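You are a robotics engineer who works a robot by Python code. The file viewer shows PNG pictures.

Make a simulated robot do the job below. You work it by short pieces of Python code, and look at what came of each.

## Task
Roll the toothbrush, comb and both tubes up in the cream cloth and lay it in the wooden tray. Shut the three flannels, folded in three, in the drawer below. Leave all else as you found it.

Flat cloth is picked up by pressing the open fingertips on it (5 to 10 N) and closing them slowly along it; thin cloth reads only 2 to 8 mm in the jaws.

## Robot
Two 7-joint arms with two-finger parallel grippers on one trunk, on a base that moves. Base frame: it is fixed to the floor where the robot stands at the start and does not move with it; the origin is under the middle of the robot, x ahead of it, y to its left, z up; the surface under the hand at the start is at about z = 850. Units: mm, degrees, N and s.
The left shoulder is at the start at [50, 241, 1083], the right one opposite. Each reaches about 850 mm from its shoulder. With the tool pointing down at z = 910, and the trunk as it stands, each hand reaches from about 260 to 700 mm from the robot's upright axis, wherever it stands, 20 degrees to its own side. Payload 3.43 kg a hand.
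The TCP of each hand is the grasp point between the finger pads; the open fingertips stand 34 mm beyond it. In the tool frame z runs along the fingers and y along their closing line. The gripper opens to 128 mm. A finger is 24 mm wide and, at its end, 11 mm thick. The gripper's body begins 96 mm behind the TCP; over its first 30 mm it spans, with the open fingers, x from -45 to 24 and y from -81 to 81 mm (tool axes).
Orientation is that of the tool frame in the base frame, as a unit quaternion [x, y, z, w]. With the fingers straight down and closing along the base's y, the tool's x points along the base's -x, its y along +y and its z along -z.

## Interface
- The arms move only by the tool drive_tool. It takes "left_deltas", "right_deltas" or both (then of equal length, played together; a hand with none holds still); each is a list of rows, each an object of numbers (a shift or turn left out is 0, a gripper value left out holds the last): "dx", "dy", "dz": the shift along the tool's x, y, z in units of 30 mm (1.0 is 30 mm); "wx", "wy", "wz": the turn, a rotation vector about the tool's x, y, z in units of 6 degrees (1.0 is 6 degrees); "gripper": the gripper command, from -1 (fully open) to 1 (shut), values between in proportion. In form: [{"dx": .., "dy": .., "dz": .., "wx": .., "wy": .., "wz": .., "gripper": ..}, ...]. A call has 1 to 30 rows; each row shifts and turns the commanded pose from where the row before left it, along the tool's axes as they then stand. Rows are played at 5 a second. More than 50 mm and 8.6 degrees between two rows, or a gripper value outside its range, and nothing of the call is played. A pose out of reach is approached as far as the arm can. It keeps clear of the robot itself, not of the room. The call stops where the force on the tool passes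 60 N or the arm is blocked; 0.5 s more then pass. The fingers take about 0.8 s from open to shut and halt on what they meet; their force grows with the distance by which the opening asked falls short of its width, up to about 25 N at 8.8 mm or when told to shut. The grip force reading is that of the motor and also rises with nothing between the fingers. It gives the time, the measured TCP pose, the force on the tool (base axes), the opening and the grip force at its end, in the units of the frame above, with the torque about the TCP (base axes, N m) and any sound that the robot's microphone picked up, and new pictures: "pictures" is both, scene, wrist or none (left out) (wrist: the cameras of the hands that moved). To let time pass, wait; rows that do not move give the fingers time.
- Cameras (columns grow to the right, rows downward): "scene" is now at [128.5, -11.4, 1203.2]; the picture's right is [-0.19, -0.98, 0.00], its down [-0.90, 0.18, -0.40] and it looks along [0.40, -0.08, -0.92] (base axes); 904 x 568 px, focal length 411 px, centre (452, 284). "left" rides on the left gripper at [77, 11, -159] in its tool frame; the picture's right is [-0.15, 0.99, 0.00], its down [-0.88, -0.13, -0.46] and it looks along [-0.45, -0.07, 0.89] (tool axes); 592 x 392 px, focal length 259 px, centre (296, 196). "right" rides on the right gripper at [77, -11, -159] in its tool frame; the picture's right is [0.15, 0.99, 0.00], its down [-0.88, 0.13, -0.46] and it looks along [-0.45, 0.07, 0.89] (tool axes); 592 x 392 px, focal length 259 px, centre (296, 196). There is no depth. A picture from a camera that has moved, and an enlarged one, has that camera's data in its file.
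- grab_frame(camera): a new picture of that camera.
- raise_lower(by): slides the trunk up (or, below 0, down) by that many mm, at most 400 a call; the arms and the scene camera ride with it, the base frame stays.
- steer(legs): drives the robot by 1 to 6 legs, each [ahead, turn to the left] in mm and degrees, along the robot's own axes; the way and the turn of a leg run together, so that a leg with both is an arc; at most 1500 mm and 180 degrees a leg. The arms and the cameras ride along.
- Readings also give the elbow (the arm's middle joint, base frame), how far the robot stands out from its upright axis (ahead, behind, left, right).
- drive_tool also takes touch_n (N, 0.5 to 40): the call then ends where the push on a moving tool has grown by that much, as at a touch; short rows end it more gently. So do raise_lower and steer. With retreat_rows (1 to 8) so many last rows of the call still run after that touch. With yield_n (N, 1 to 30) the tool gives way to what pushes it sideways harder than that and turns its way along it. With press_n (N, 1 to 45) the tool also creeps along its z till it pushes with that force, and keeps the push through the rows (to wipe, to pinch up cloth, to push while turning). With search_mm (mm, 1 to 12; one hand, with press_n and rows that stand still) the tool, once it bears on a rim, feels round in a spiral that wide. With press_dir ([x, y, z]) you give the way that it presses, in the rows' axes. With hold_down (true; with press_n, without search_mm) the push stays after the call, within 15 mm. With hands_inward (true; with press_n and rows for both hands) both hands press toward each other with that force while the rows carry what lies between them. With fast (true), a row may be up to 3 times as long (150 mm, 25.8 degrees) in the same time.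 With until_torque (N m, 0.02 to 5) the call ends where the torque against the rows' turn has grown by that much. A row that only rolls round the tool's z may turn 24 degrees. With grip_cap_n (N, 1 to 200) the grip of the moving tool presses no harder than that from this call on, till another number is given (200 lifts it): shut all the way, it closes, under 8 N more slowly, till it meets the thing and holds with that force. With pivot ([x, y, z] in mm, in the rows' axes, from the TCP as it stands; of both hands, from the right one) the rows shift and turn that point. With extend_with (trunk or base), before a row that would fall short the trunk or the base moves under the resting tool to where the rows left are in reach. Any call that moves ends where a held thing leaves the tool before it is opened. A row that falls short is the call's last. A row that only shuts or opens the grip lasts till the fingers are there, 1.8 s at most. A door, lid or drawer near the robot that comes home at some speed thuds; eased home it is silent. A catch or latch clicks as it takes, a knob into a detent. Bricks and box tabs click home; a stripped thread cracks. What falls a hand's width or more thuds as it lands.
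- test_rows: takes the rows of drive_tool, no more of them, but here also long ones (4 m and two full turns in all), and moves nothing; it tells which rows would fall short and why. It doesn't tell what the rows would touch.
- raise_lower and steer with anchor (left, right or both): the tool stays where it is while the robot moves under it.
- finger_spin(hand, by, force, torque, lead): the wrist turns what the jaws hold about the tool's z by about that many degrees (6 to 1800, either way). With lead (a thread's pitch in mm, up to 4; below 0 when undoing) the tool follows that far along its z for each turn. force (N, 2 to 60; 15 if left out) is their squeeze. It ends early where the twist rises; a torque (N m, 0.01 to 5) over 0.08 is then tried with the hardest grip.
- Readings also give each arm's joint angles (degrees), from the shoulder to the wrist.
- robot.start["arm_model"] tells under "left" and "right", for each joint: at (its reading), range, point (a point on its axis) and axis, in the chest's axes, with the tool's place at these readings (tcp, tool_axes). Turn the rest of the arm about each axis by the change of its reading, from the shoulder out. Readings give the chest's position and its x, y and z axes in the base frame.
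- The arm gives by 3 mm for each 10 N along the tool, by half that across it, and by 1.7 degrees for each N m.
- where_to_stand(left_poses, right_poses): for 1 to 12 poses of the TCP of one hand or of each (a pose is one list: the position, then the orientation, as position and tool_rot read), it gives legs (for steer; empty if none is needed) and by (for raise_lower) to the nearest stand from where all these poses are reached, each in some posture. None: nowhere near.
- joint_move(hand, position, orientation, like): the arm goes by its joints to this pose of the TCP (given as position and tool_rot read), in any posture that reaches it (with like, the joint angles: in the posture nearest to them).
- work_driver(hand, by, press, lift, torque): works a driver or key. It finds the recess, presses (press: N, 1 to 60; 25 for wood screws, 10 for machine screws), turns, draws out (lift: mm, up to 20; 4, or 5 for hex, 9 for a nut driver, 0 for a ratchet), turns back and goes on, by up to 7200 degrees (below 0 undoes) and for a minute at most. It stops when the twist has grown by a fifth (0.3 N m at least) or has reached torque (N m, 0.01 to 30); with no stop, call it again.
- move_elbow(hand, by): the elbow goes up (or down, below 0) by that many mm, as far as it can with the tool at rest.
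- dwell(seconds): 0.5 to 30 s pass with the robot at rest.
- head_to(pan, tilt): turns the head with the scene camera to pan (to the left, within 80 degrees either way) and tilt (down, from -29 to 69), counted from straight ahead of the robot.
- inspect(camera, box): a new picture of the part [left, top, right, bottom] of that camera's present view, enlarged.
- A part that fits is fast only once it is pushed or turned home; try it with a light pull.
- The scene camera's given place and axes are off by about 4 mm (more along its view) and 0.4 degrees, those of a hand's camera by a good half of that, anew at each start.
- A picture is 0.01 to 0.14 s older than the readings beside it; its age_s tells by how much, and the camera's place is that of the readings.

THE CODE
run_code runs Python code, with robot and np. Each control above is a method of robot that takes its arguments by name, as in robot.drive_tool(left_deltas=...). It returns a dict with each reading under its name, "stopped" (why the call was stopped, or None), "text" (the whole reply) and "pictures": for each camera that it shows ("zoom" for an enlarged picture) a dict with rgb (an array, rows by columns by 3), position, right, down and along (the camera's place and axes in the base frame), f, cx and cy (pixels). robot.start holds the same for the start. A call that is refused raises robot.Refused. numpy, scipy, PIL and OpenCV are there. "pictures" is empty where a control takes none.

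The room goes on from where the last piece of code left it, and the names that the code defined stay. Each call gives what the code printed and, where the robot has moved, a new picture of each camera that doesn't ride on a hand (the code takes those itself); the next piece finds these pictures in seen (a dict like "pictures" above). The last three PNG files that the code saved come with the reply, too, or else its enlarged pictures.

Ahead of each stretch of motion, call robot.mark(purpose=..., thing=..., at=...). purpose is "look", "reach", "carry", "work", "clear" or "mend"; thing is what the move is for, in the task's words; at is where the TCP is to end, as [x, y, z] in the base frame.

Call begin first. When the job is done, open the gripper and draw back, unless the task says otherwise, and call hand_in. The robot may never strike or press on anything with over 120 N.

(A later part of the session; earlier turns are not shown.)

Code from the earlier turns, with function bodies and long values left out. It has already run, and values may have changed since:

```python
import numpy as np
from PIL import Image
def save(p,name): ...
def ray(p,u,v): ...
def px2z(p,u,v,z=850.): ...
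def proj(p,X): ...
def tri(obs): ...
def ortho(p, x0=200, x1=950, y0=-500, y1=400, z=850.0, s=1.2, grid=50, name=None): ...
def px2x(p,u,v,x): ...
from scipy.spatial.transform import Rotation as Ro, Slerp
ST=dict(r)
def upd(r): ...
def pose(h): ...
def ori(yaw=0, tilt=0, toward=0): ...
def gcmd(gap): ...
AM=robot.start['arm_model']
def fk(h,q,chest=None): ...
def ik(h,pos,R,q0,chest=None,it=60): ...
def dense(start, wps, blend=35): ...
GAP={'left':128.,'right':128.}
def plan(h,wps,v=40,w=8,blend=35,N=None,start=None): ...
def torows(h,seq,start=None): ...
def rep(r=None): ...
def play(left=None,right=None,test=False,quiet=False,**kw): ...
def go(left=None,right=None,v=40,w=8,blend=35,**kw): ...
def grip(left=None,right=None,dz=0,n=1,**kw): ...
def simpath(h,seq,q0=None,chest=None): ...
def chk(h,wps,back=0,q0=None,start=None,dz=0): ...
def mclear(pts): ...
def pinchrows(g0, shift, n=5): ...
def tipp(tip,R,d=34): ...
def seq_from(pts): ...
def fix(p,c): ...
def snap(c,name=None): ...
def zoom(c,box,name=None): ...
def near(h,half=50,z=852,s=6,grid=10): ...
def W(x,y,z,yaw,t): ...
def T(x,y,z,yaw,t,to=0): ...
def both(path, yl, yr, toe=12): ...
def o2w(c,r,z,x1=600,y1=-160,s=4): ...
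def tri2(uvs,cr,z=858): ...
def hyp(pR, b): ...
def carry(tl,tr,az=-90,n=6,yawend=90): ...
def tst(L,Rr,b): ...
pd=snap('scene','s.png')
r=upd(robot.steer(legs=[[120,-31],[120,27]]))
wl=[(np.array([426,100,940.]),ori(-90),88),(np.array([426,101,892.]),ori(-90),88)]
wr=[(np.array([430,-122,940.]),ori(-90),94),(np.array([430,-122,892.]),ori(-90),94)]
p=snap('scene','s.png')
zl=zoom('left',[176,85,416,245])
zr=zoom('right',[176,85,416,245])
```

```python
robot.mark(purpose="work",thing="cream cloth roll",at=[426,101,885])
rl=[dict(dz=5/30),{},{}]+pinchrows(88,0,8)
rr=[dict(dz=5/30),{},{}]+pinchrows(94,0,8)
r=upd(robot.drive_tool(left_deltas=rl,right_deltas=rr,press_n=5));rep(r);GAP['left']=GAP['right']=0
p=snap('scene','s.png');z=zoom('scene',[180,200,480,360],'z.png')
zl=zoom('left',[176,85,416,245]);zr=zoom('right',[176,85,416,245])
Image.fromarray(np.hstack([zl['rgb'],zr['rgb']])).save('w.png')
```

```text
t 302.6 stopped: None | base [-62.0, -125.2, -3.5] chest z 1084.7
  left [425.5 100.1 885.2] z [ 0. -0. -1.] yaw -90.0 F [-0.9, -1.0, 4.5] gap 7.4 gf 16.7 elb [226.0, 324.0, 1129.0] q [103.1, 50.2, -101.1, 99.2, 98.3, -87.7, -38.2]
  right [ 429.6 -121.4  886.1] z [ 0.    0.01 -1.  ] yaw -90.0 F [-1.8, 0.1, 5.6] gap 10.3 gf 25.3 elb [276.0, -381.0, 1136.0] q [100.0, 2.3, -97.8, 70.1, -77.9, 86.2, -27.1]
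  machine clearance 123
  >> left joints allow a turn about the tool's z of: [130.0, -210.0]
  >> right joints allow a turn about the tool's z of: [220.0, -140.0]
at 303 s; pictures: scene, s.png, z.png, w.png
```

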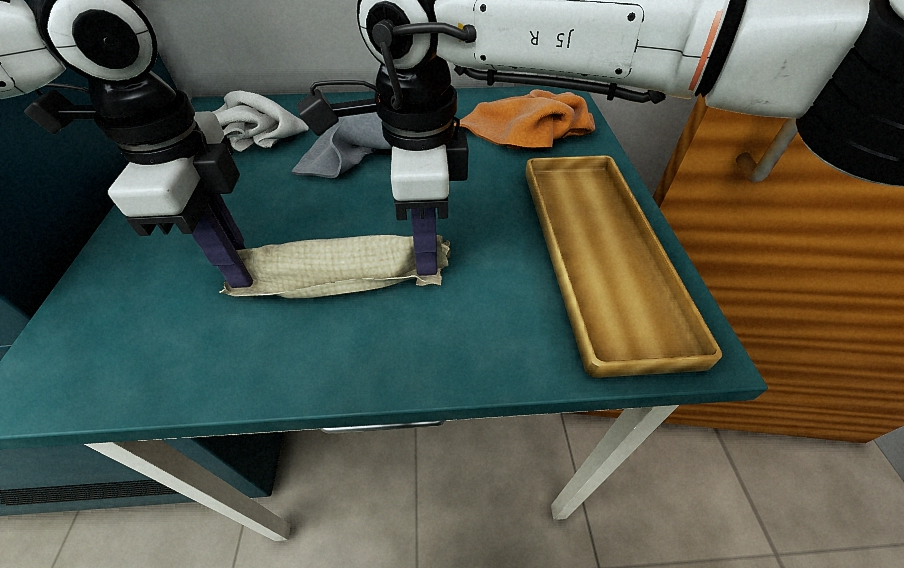

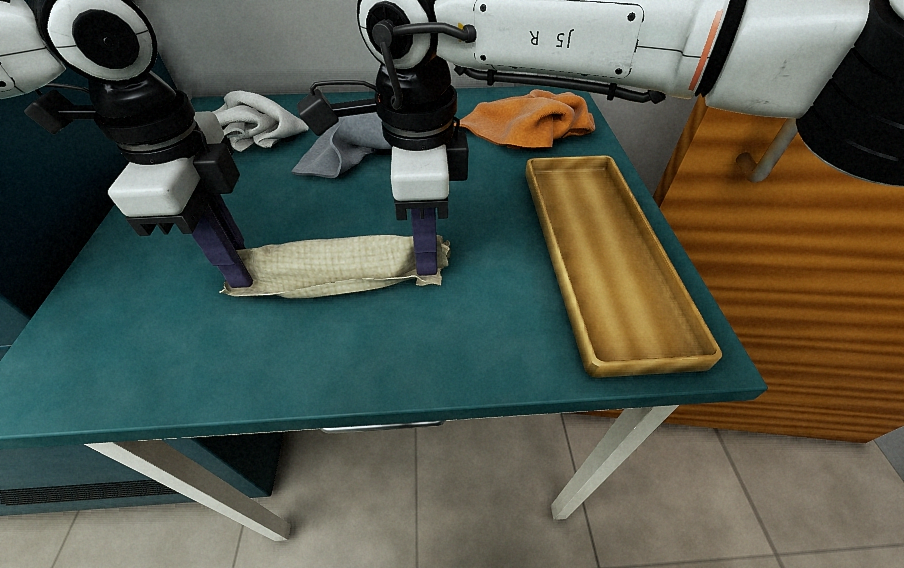

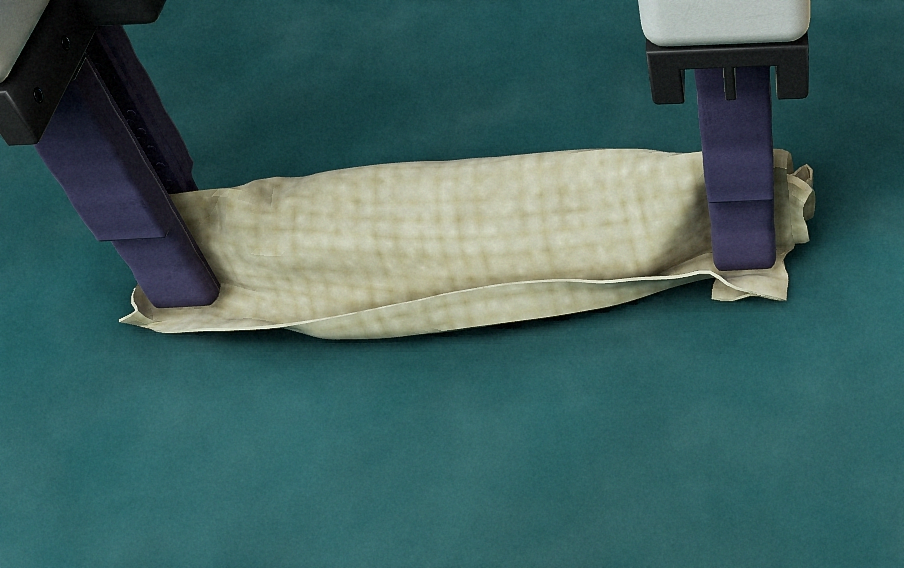

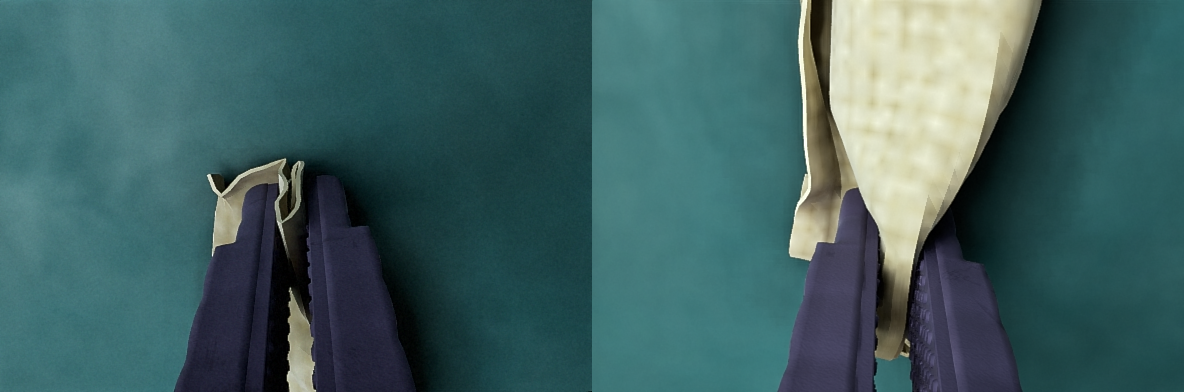

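```python
robot.mark(purpose="carry",thing="cream cloth roll",at=[428,-10,925])
go(left=[(np.array([428,98,925.]),ori(-90))],right=[(np.array([430,-120,925.]),ori(-90))],v=12)
p=snap('scene','s.png');z=zoom('scene',[160,170,480,340],'z.png')
zl=zoom('left',[176,85,416,245]);zr=zoom('right',[146,0,446,245])
Image.fromarray(np.hstack([zl['rgb'],zr['rgb']])).save('w.png')
```

```text
t 304.6 stopped: None | base [-62.0, -125.2, -3.5] chest z 1084.6
  left [428.   99.  921.3] z [-0. -0. -1.] yaw -89.8 F [-0.7, -0.6, -1.5] gap 7.4 gf 16.3 elb [226.0, 321.0, 1142.0] q [106.0, 49.3, -98.5, 97.4, 100.9, -92.3, -38.5]
  right [ 430.8 -120.3  922.7] z [ 0. -0. -1.] yaw -90.0 F [-0.4, -0.9, -1.3] gap 10.1 gf 25.1 elb [273.0, -376.0, 1153.0] q [103.2, 1.4, -95.7, 67.9, -75.9, 90.2, -28.0]
  machine clearance 123
  >> left joints allow a turn about the tool's z of: [130.0, -210.0]
  >> right joints allow a turn about the tool's z of: [220.0, -140.0]
at 305 s; pictures: scene, s.png, z.png, w.png
```

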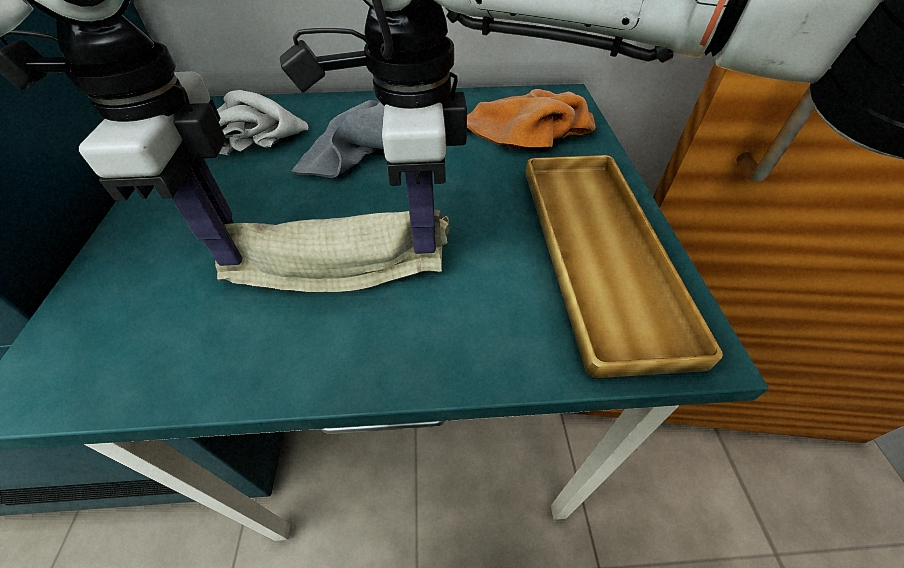

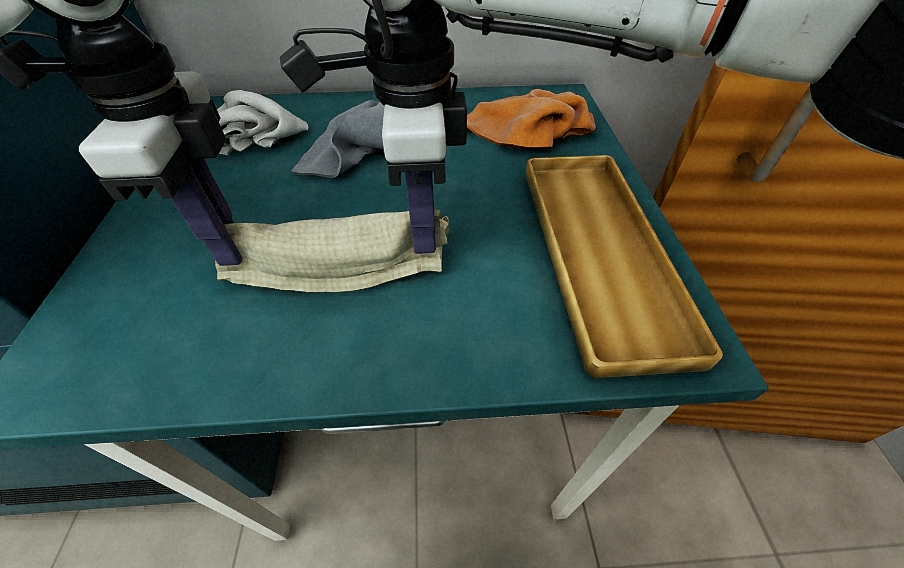

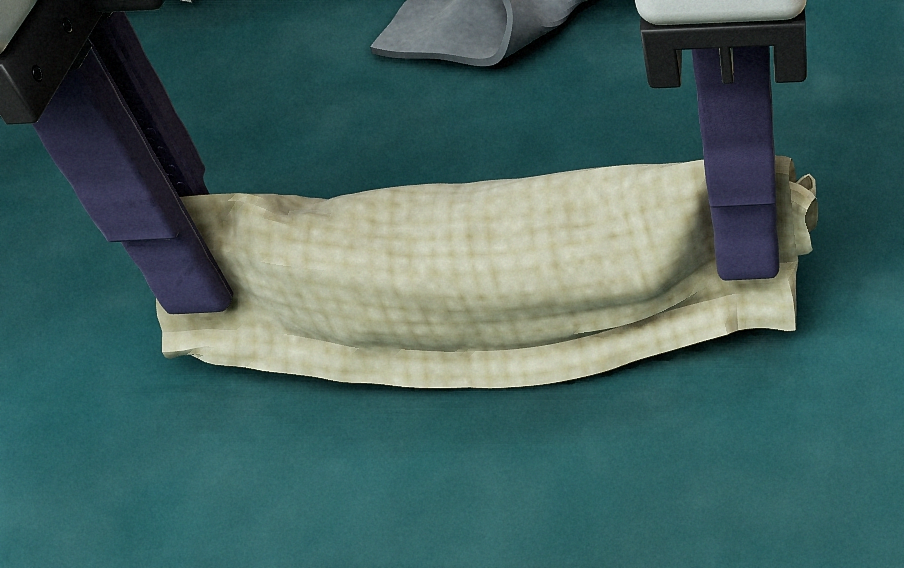

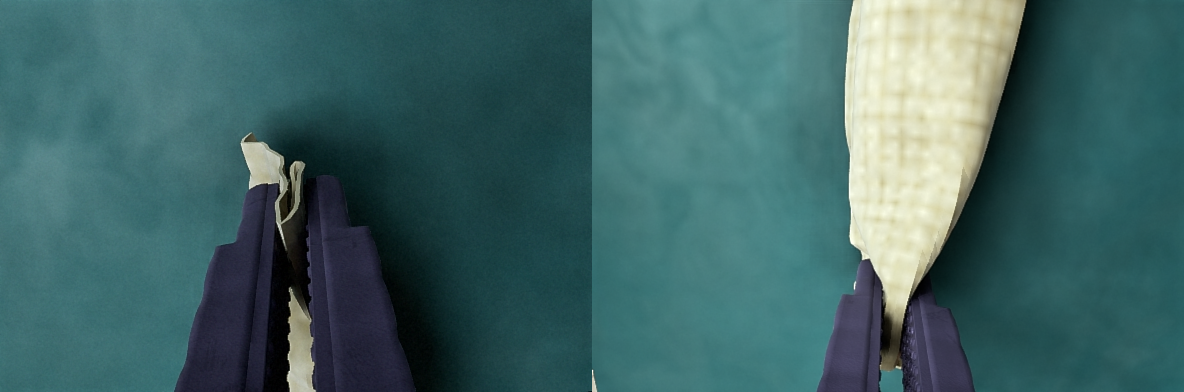

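```python
for x in (395,405,415): print(x,[px2x(z,u,v,x).round() for u,v in [(460,388),(165,357),(794,330),(460,350)]])
zr2=zoom('right',[196,0,396,132],'r.png')
o=ortho(p,230,660,-460,-240,z=878,s=3,grid=20,name='o.png')
def hamm(c,a,ztip,tl=0,tr=0,half=109):
    d=Ro.from_euler('z',a,degrees=True).apply([0,half,0]);c=np.array([c[0],c[1],ztip])
    return T(*(c+d),-90+a,tl,-90),T(*(c-d),-90+a,tr,90)
W=[hamm((430,-40),8,915),hamm((435,-130),40,930,3,0),hamm((438,-230),72,930,8,5),hamm((440,-305),90,930,10,10),hamm((440,-316),90,905,10,10)]
wl=[w[0] for w in W];wr=[w[1] for w in W]
W2=[hamm((440,-335),90,885,11,10),hamm((440,-358),90,872,13,10)]
go(left=wl+[w[0] for w in W2],right=wr+[w[1] for w in W2],v=35,w=7,test=True)
print(chk('left',wl),chk('right',wr))
```

```text
395 [array([395.,  -0., 853.]), array([395., 107., 881.]), array([ 395., -138.,  878.]), array([395.,  -6., 876.])]
405 [array([405.,   4., 841.]), array([405., 114., 870.]), array([ 405., -138.,  867.]), array([405.,  -2., 865.])]
415 [array([415.,   8., 829.]), array([415., 122., 858.]), array([ 415., -139.,  856.]), array([415.,   2., 854.])]
17 rows: every row is in reach
{'err': np.float64(0.0), 'clear': 129, 'q': array([111.,  -9., -99.,  74., 115., -75.,  84.]), 'elb': array([ 281.,   27., 1191.]), 'qmin': array([108.,  -9., -99.,  74., 103., -94., -32.]), 'qmax': array([114.,  48., -96., 103., 116., -75.,  84.])} {'err': np.float64(0.0), 'clear': 467, 'q': array([  98.,   16.,  -89.,   41.,  -78.,   94., -157.]), 'elb': array([ 266., -454., 1128.]), 'qmin': array([  98.,    3.,  -95.,   40.,  -79.,   92., -157.]), 'qmax': array([105.,  16., -89.,  67., -75.,  97., -35.])}
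at 305 s; pictures: scene, r.png, o.png
```

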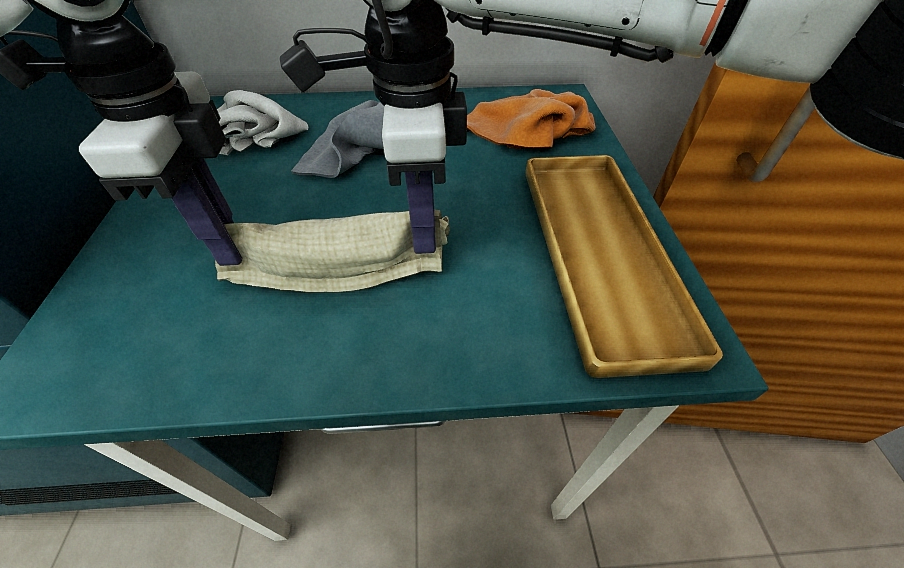

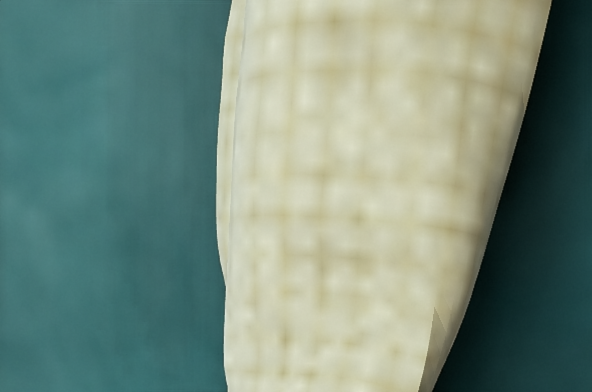

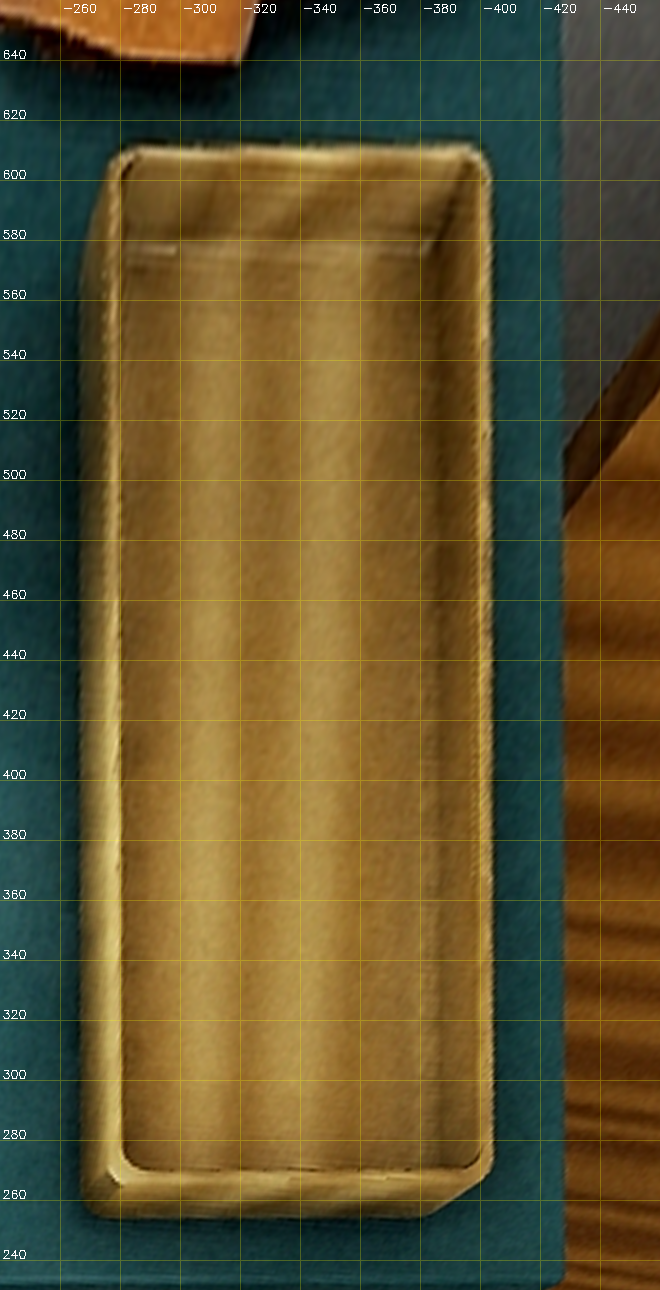

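```python
robot.mark(purpose="carry",thing="cream cloth roll into wooden tray",at=[549,-352,897])
W=[hamm((430,-40),8,905),hamm((435,-130),40,922,3,0),hamm((438,-225),74,922,8,5),hamm((440,-290),90,918,10,8),hamm((440,-314),90,906,10,10)]
go(left=[w[0] for w in W],right=[w[1] for w in W],v=28,w=6,blend=20)
p=snap('scene','s.png');pl=snap('left','l.png');pr=snap('right','r.png')
```

```text
t 308.8 stopped: None | base [-62.0, -125.2, -3.5] chest z 1085.5
  left [ 329.9 -308.4  937. ] z [ 0.   -0.17 -0.98] yaw -0.4 F [0.3, 1.2, -0.3] gap 7.2 gf 16.0 elb [282.0, 29.0, 1191.0] q [110.9, -8.6, -98.9, 74.8, 114.1, -74.4, 83.9]
  right [ 548.3 -319.7  939.5] z [-0.    0.17 -0.99] yaw -0.1 F [0.1, -0.7, -1.7] gap 9.4 gf 23.1 elb [266.0, -452.0, 1128.0] q [98.0, 15.7, -88.4, 41.2, -78.5, 94.6, -156.9]
  machine clearance 320
  >> left joints allow a turn about the tool's z of: [260.0, -90.0]
  >> right joints allow a turn about the tool's z of: [330.0, -10.0]
at 309 s; pictures: scene, s.png, l.png, r.png
```

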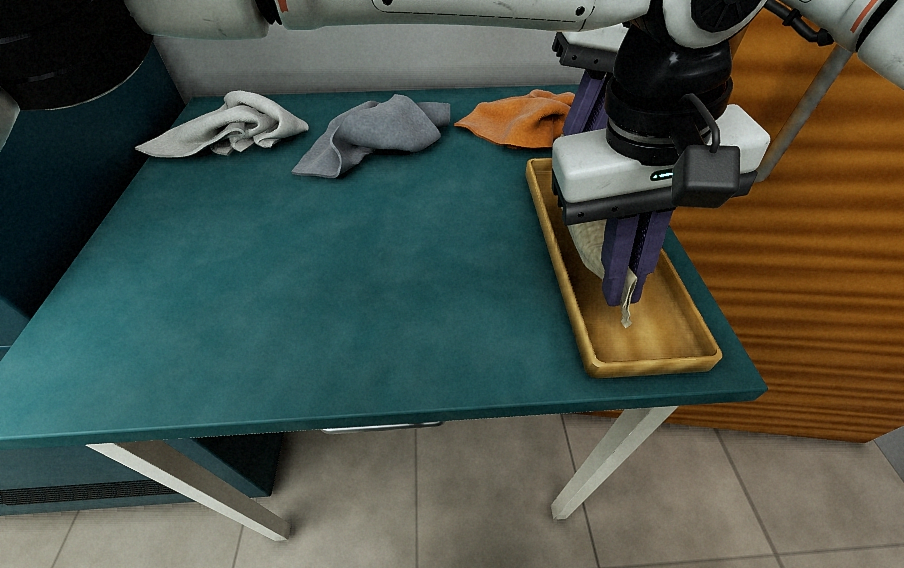

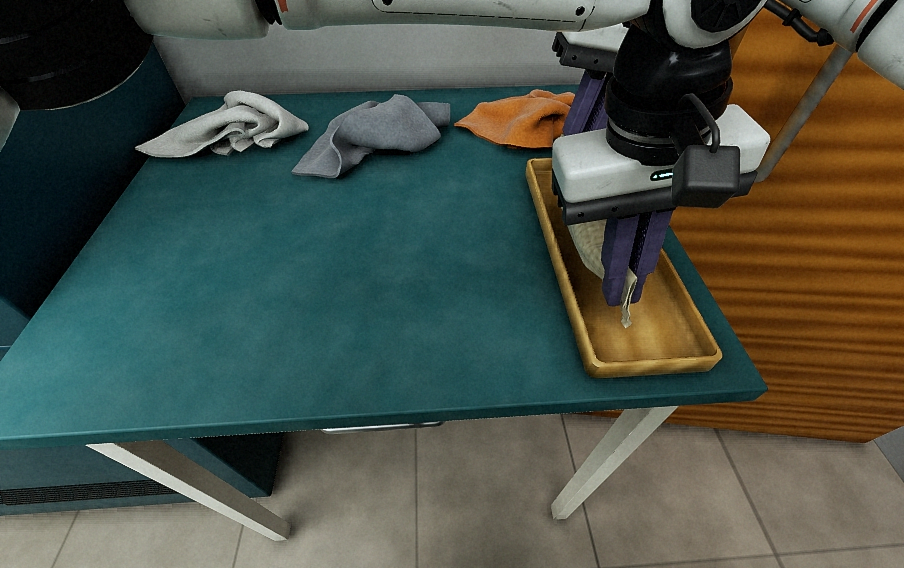

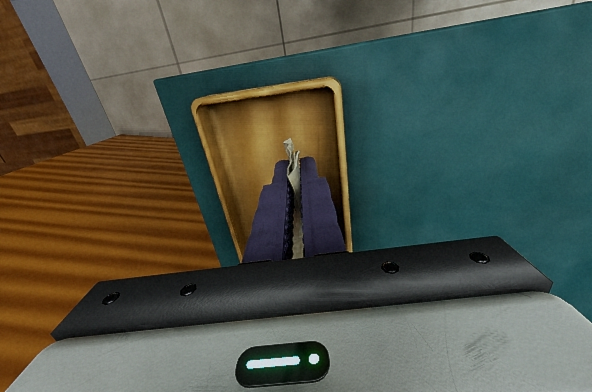

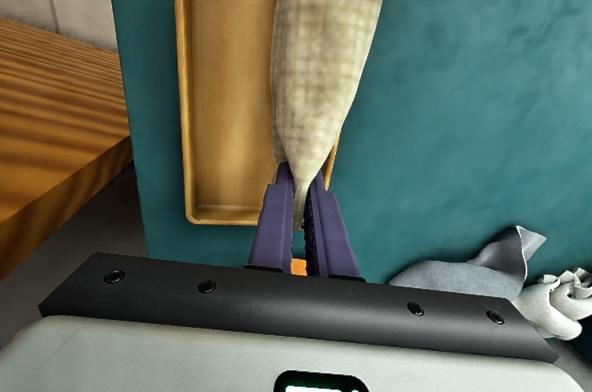

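```python
W=[hamm((440,-318),90,893,10,10),hamm((440,-332),90,879,11,10),hamm((440,-350),90,869,12,10),hamm((440,-360),90,866,13,10)]
go(left=[w[0] for w in W],right=[w[1] for w in W],v=8,w=6,blend=6)
p=snap('scene');z=zoom('scene',[520,150,760,390],'z.png');pl=zoom('left',[176,85,416,245],'l.png');pr=snap('right','r.png')
```

```text
t 311.3 stopped: None | base [-62.0, -125.2, -3.5] chest z 1085.5
  left [ 330.9 -352.1  899.3] z [-0.   -0.22 -0.98] yaw 0.1 F [0.5, 1.7, -1.3] gap 7.2 gf 15.8 elb [280.0, -5.0, 1160.0] q [105.3, -15.2, -100.2, 67.2, 110.9, -70.3, 83.3]
  right [ 549.5 -366.6  899.3] z [ 0.    0.17 -0.98] yaw 0.0 F [-0.8, 0.2, 0.2] gap 9.4 gf 23.0 elb [258.0, -482.0, 1107.0] q [94.2, 21.4, -89.0, 43.2, -79.8, 91.3, -161.4]
  machine clearance 351
  >> left joints allow a turn about the tool's z of: [250.0, -70.0]
  >> right joints allow a turn about the tool's z of: [340.0, -10.0]
at 311 s; pictures: scene, z.png, l.png, r.png
```

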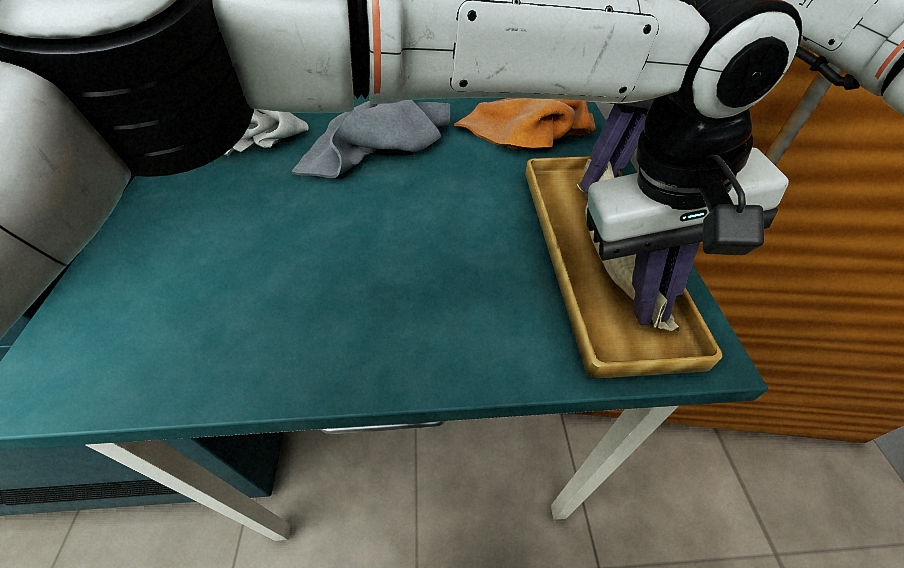

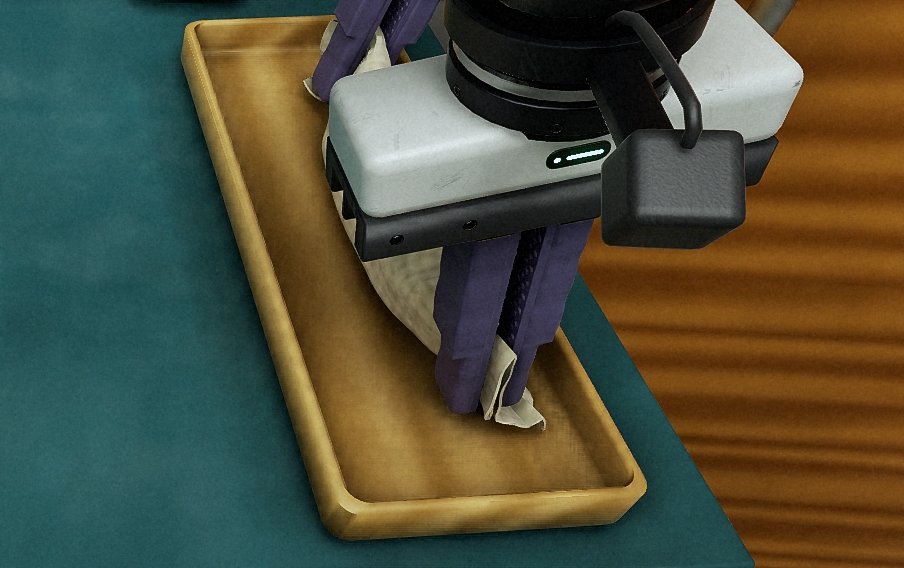

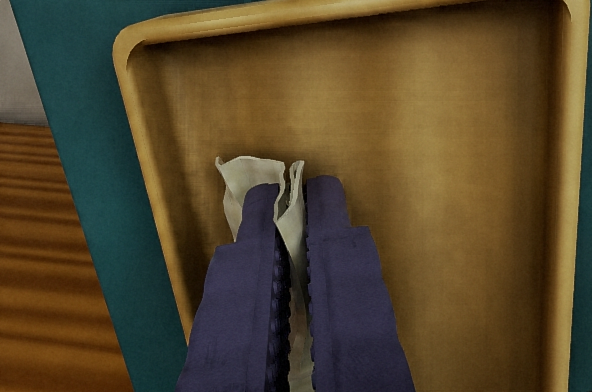

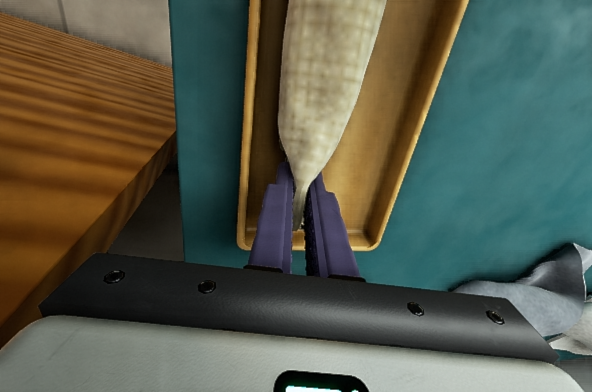

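```python
robot.mark(purpose="clear",thing="cream cloth roll",at=[480,-330,1010])
grip(left=30,right=30,n=2)
pL,RL=pose('left');pR,RR=pose('right')
wl=[(pL+RL.apply([0,0,-60]),RL,34),(np.array([340,-250,1000.]),ori(-10,8,-90),40),(np.array([400,60,1010.]),ori(-30),40)]
wr=[(pR+RR.apply([0,0,-60]),RR,34),(np.array([530,-365,990.]),ori(-10,6,90),40),(np.array([500,-370,1020.]),ori(-25,10,0),40)]
print(chk('left',wl),chk('right',wr))
go(left=wl,right=wr,v=35,w=7,blend=25)
p=snap('scene');z=zoom('scene',[500,130,760,390],'z.png');pr=snap('right','r.png')
```

```text
t 312.2 stopped: None | base [-62.0, -125.2, -3.5] chest z 1085.4
  left [ 330.7 -352.2  899.3] z [-0.   -0.22 -0.98] yaw 0.0 F [0.2, 1.7, -1.1] gap 30.2 gf 0.0 elb [279.0, -6.0, 1160.0] q [105.3, -15.2, -100.2, 67.2, 110.9, -70.3, 83.3]
  right [ 549.5 -366.7  899.4] z [ 0.    0.17 -0.98] yaw 0.0 F [-0.7, 0.1, 0.0] gap 30.2 gf 0.1 elb [258.0, -482.0, 1107.0] q [94.2, 21.4, -89.0, 43.2, -79.8, 91.3, -161.4]
  machine clearance 351
  >> left joints allow a turn about the tool's z of: [250.0, -70.0]
  >> right joints allow a turn about the tool's z of: [340.0, -10.0]
{'err': np.float64(0.0), 'clear': 144, 'q': array([ 116.,   44.,  -96.,   98.,  110., -100.,   28.]), 'elb': array([ 229.,  300., 1188.]), 'qmin': array([ 107.,  -14.,  -98.,   68.,  110., -100.,   28.]), 'qmax': array([116.,  44., -93.,  98., 116., -72.,  83.])} {'err': np.float64(0.3), 'clear': 702, 'q': array([ 109.,   32.,  -90.,   72.,  -84.,   96., -118.]), 'elb': array([ 218., -533., 1174.]), 'qmin': array([  96.,   21.,  -90.,   40.,  -84.,   93., -163.]), 'qmax': array([ 109.,   32.,  -88.,   72.,  -79.,  100., -118.])}
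t 315.7 stopped: None | base [-62.0, -125.2, -3.5] chest z 1084.5
  left [ 398.5   60.1 1010.7] z [ 0. -0. -1.] yaw -29.7 F [0.2, 0.2, -0.4] gap 40.1 gf 0.1 elb [226.0, 301.0, 1191.0] q [117.3, 44.2, -97.0, 97.8, 111.1, -99.2, 28.2]
  right [ 501.  -370.1 1020.3] z [ 0.17 -0.   -0.99] yaw -24.6 F [0.7, 0.7, -1.0] gap 38.3 gf 0.0 elb [219.0, -530.0, 1176.0] q [109.6, 31.7, -91.0, 71.5, -83.0, 96.2, -118.6]
  machine clearance 146
  >> left joints allow a turn about the tool's z of: [200.0, -150.0]
  >> right joints allow a turn about the tool's z of: [290.0, -50.0]
at 316 s; pictures: scene, z.png, r.png
```

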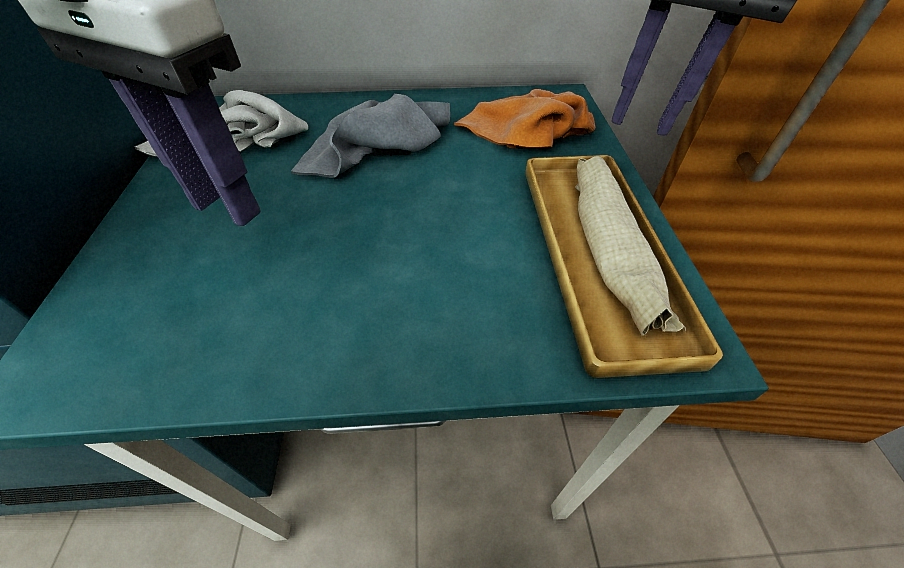

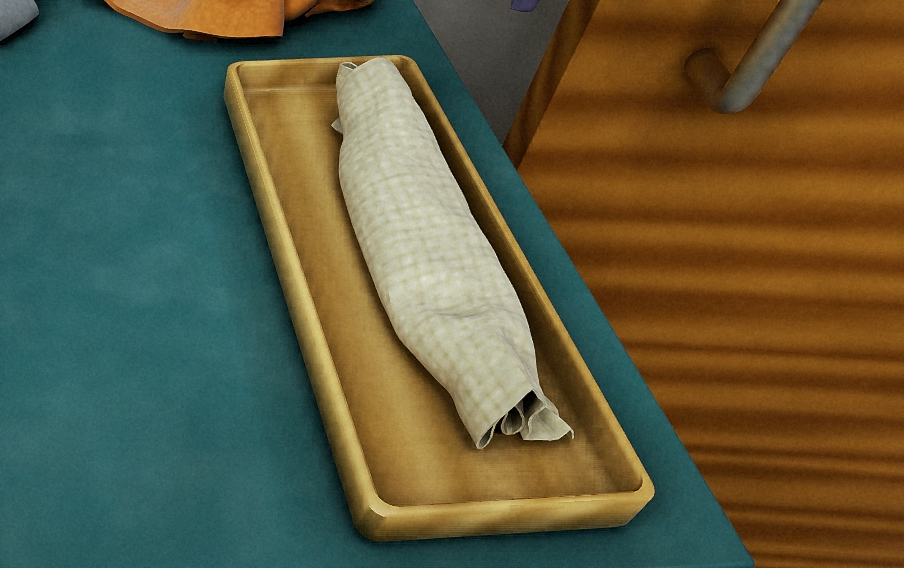

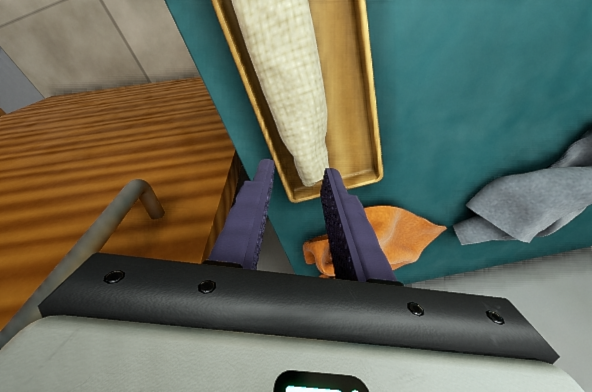

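```python
zw=zoom('scene',[125,70,320,180],'zw.png');zg=zoom('scene',[280,80,465,190],'zg.png');zo=zoom('scene',[445,70,610,170],'zo.png')
```

```text
at 316 s; pictures: zw.png, zg.png, zo.png
```

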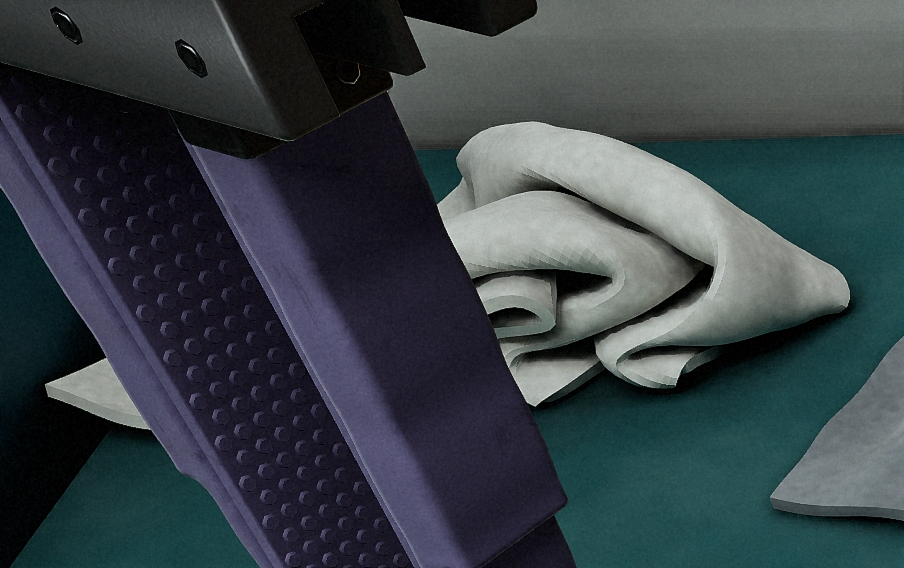

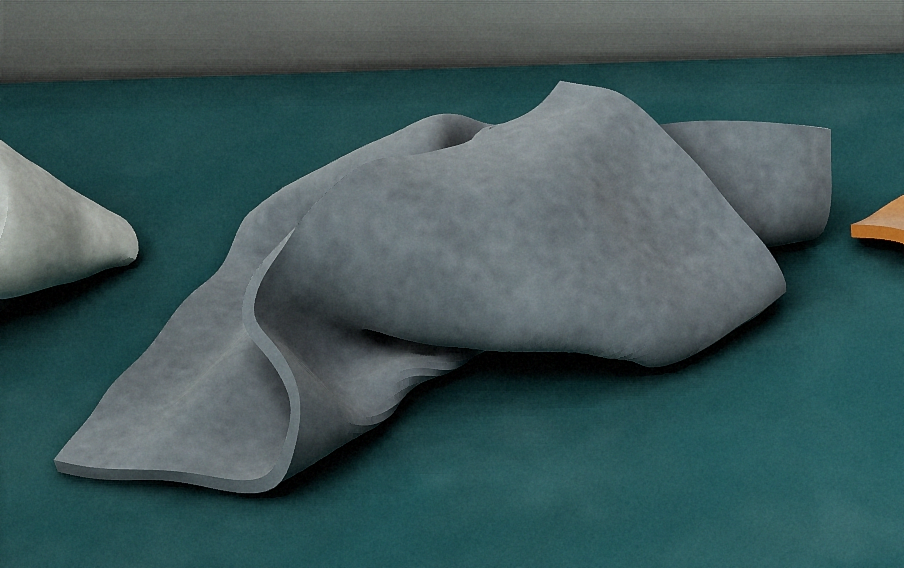

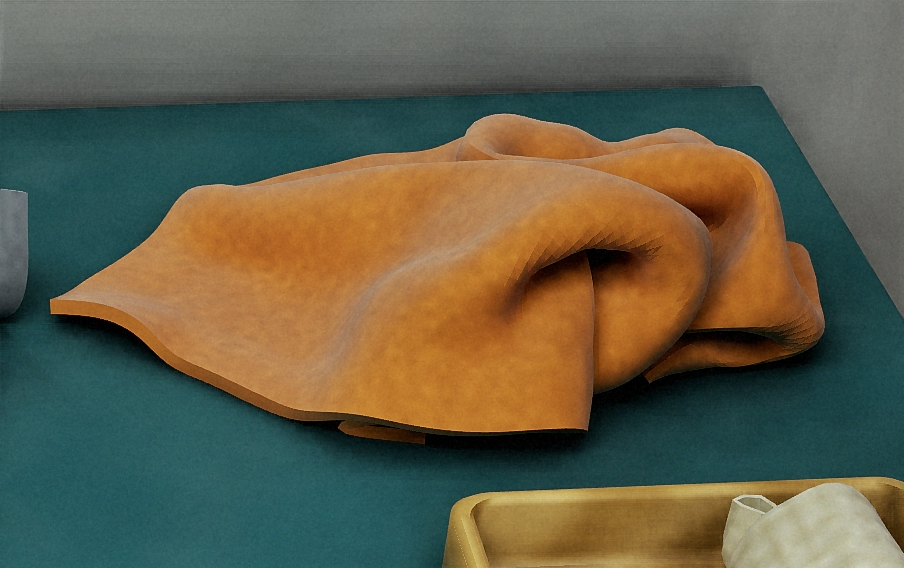

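```python
pl=snap('left','l.png');pr=snap('right')
print('grey A',px2z(zg,55,462,855).round(),'edge',px2z(zg,270,480,855).round(),px2z(zg,150,345,857).round())
print('orange',tri([(zo,50,305),(pr,447,228)]))
for zz in(855,865,875): print('white',zz,px2z(zw,46,385,zz).round(),px2z(zw,140,418,zz).round())
zr=zoom('right',[290,130,592,330],'r.png')
print(robot.where_to_stand(right_poses=[list(T(750,-180,855,-90,35,0)[0])+list(ori(-90,35,0).as_quat())])['text'])
print(np.array(AM['left']['point']).round(),AM['left']['tcp'],AM['left']['range'],AM['right']['range'],ST['chest position'])
```

```text
grey A [635.  79. 855.] edge [621.  11. 855.] [696.  59. 857.]
orange (array([ 759.8 , -177.4 ,  856.65]), [array([-3.3, -6.9]), array([-1.1, -1.1])])
white 855 [720. 346. 855.] [697. 305. 855.]
white 865 [703. 333. 865.] [680. 293. 865.]
white 875 [686. 320. 875.] [664. 281. 875.]
legs: [[0.0, 45.0], [106.1, 0.0], [0.0, -30.0]]
by: 0.0
[[ 50. 177.   0.]
 [ 50. 241.   0.]
 [122. 297.  20.]
 [300. 412.  72.]
 [329. 320.  91.]
 [353. 120. 119.]
 [353. 120.  64.]] [353.8, 119.4, -116.7] [[-66.0, 170.0], [-23.0, 147.0], [-147.0, 147.0], [2.0, 144.0], [-164.0, 164.0], [-115.0, 115.0], [-172.0, 172.0]] [[-66.0, 170.0], [-23.0, 147.0], [-147.0, 147.0], [2.0, 144.0], [-164.0, 164.0], [-115.0, 115.0], [-172.0, 172.0]] [-63.6, -124.1, 1084.5]
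at 316 s; pictures: scene, l.png, r.png
```

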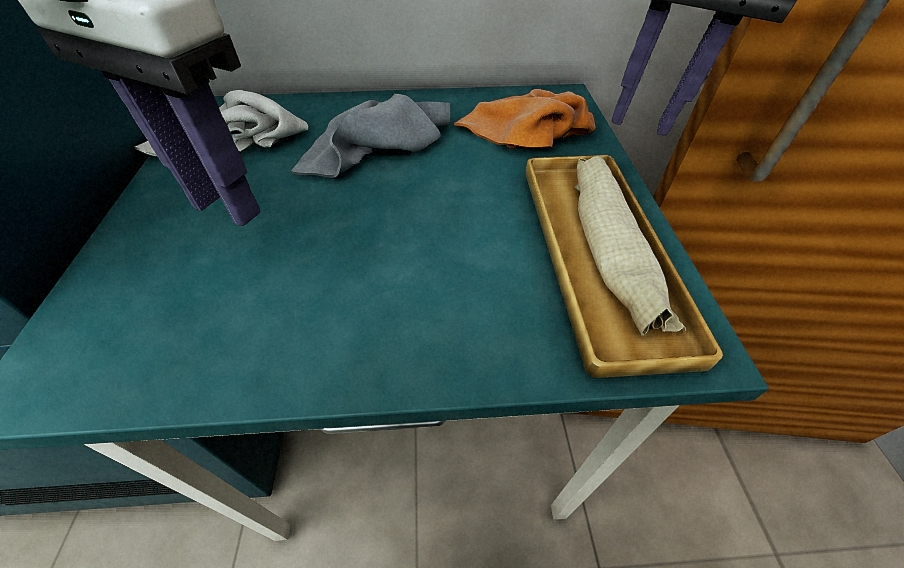

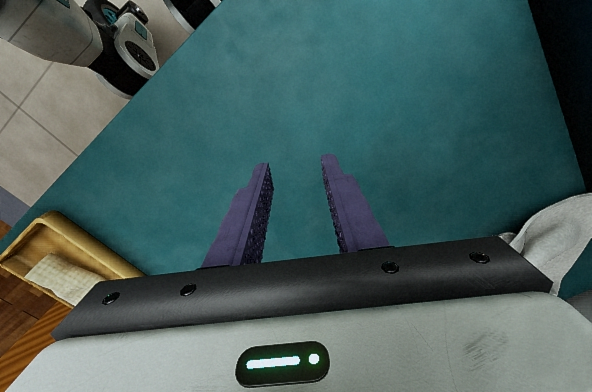

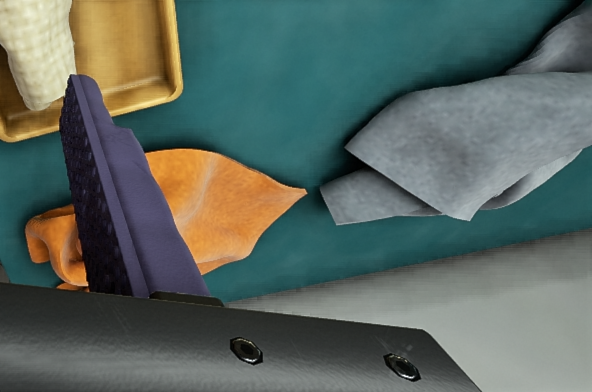

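```python
zb=zoom('left',[0,0,240,160],'zb.png')
for uv in [(128,98),(158,70),(190,32),(60,58),(95,65)]:
    print(uv,[px2z(pl,*uv,z).round() for z in (0,200,400,600)])
print(robot.start['text'][:3000])
```

```text
(128, 98) [array([   0., -539.,    0.]), array([  58., -429.,  200.]), array([ 115., -318.,  400.]), array([ 173., -208.,  600.])]
(158, 70) [array([  11., -352.,    0.]), array([  67., -273.,  200.]), array([ 122., -195.,  400.]), array([ 178., -116.,  600.])]
(190, 32) [array([   3., -150.,    0.]), array([  60., -106.,  200.]), array([117., -62., 400.]), array([174., -18., 600.])]
(60, 58) [array([-258., -625.,    0.]), array([-156., -500.,  200.]), array([ -55., -375.,  400.]), array([  47., -249.,  600.])]
(95, 65) [array([-158., -537.,    0.]), array([ -73., -427.,  200.]), array([  12., -317.,  400.]), array([  96., -207.,  600.])]
time_s: 0.0
left_position: [353.8, 119.4, 966.3]
left_tool_rot: [-0.001, 1.0, -0.001, 0.002]
left_ft_force: [0.0, 0.0, 0.0]
left_moment: [0.0, 0.0, 0.0]
left_finger_gap: 128.0
left_gripper_force: 0.1
left_joint angles: [105.5, 37.0, -83.3, 118.3, 108.4, -97.8, 83.4]
left_elbow: [299.0, 412.0, 1155.0]
right_position: [504.0, -285.6, 972.3]
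right_tool_rot: [0.0, 1.0, 0.0, 0.0]
right_ft_force: [0.0, 0.0, 0.0]
right_moment: [0.0, 0.0, 0.0]
right_finger_gap: 128.0
right_gripper_force: 0.1
right_joint angles: [112.2, 47.2, -100.1, 86.2, -75.5, 97.4, -141.5]
right_elbow: [260.0, -455.0, 1165.0]
trunk travel left (down, up): [-254.0, 147.0]
robot x, y, heading: [-0.6, 1.2, 0.1]
stands out: [550.0, 280.0, 470.0, 520.0]
chest position: [-0.0, -0.0, 1083.0]
chest axes: [[1.0, 0.0, 0.0], [0.0, 1.0, 0.0], [0.0, 0.0, 1.0]]
head pan, tilt: [-11.0, 66.2]
at 316 s; pictures: zb.png
```

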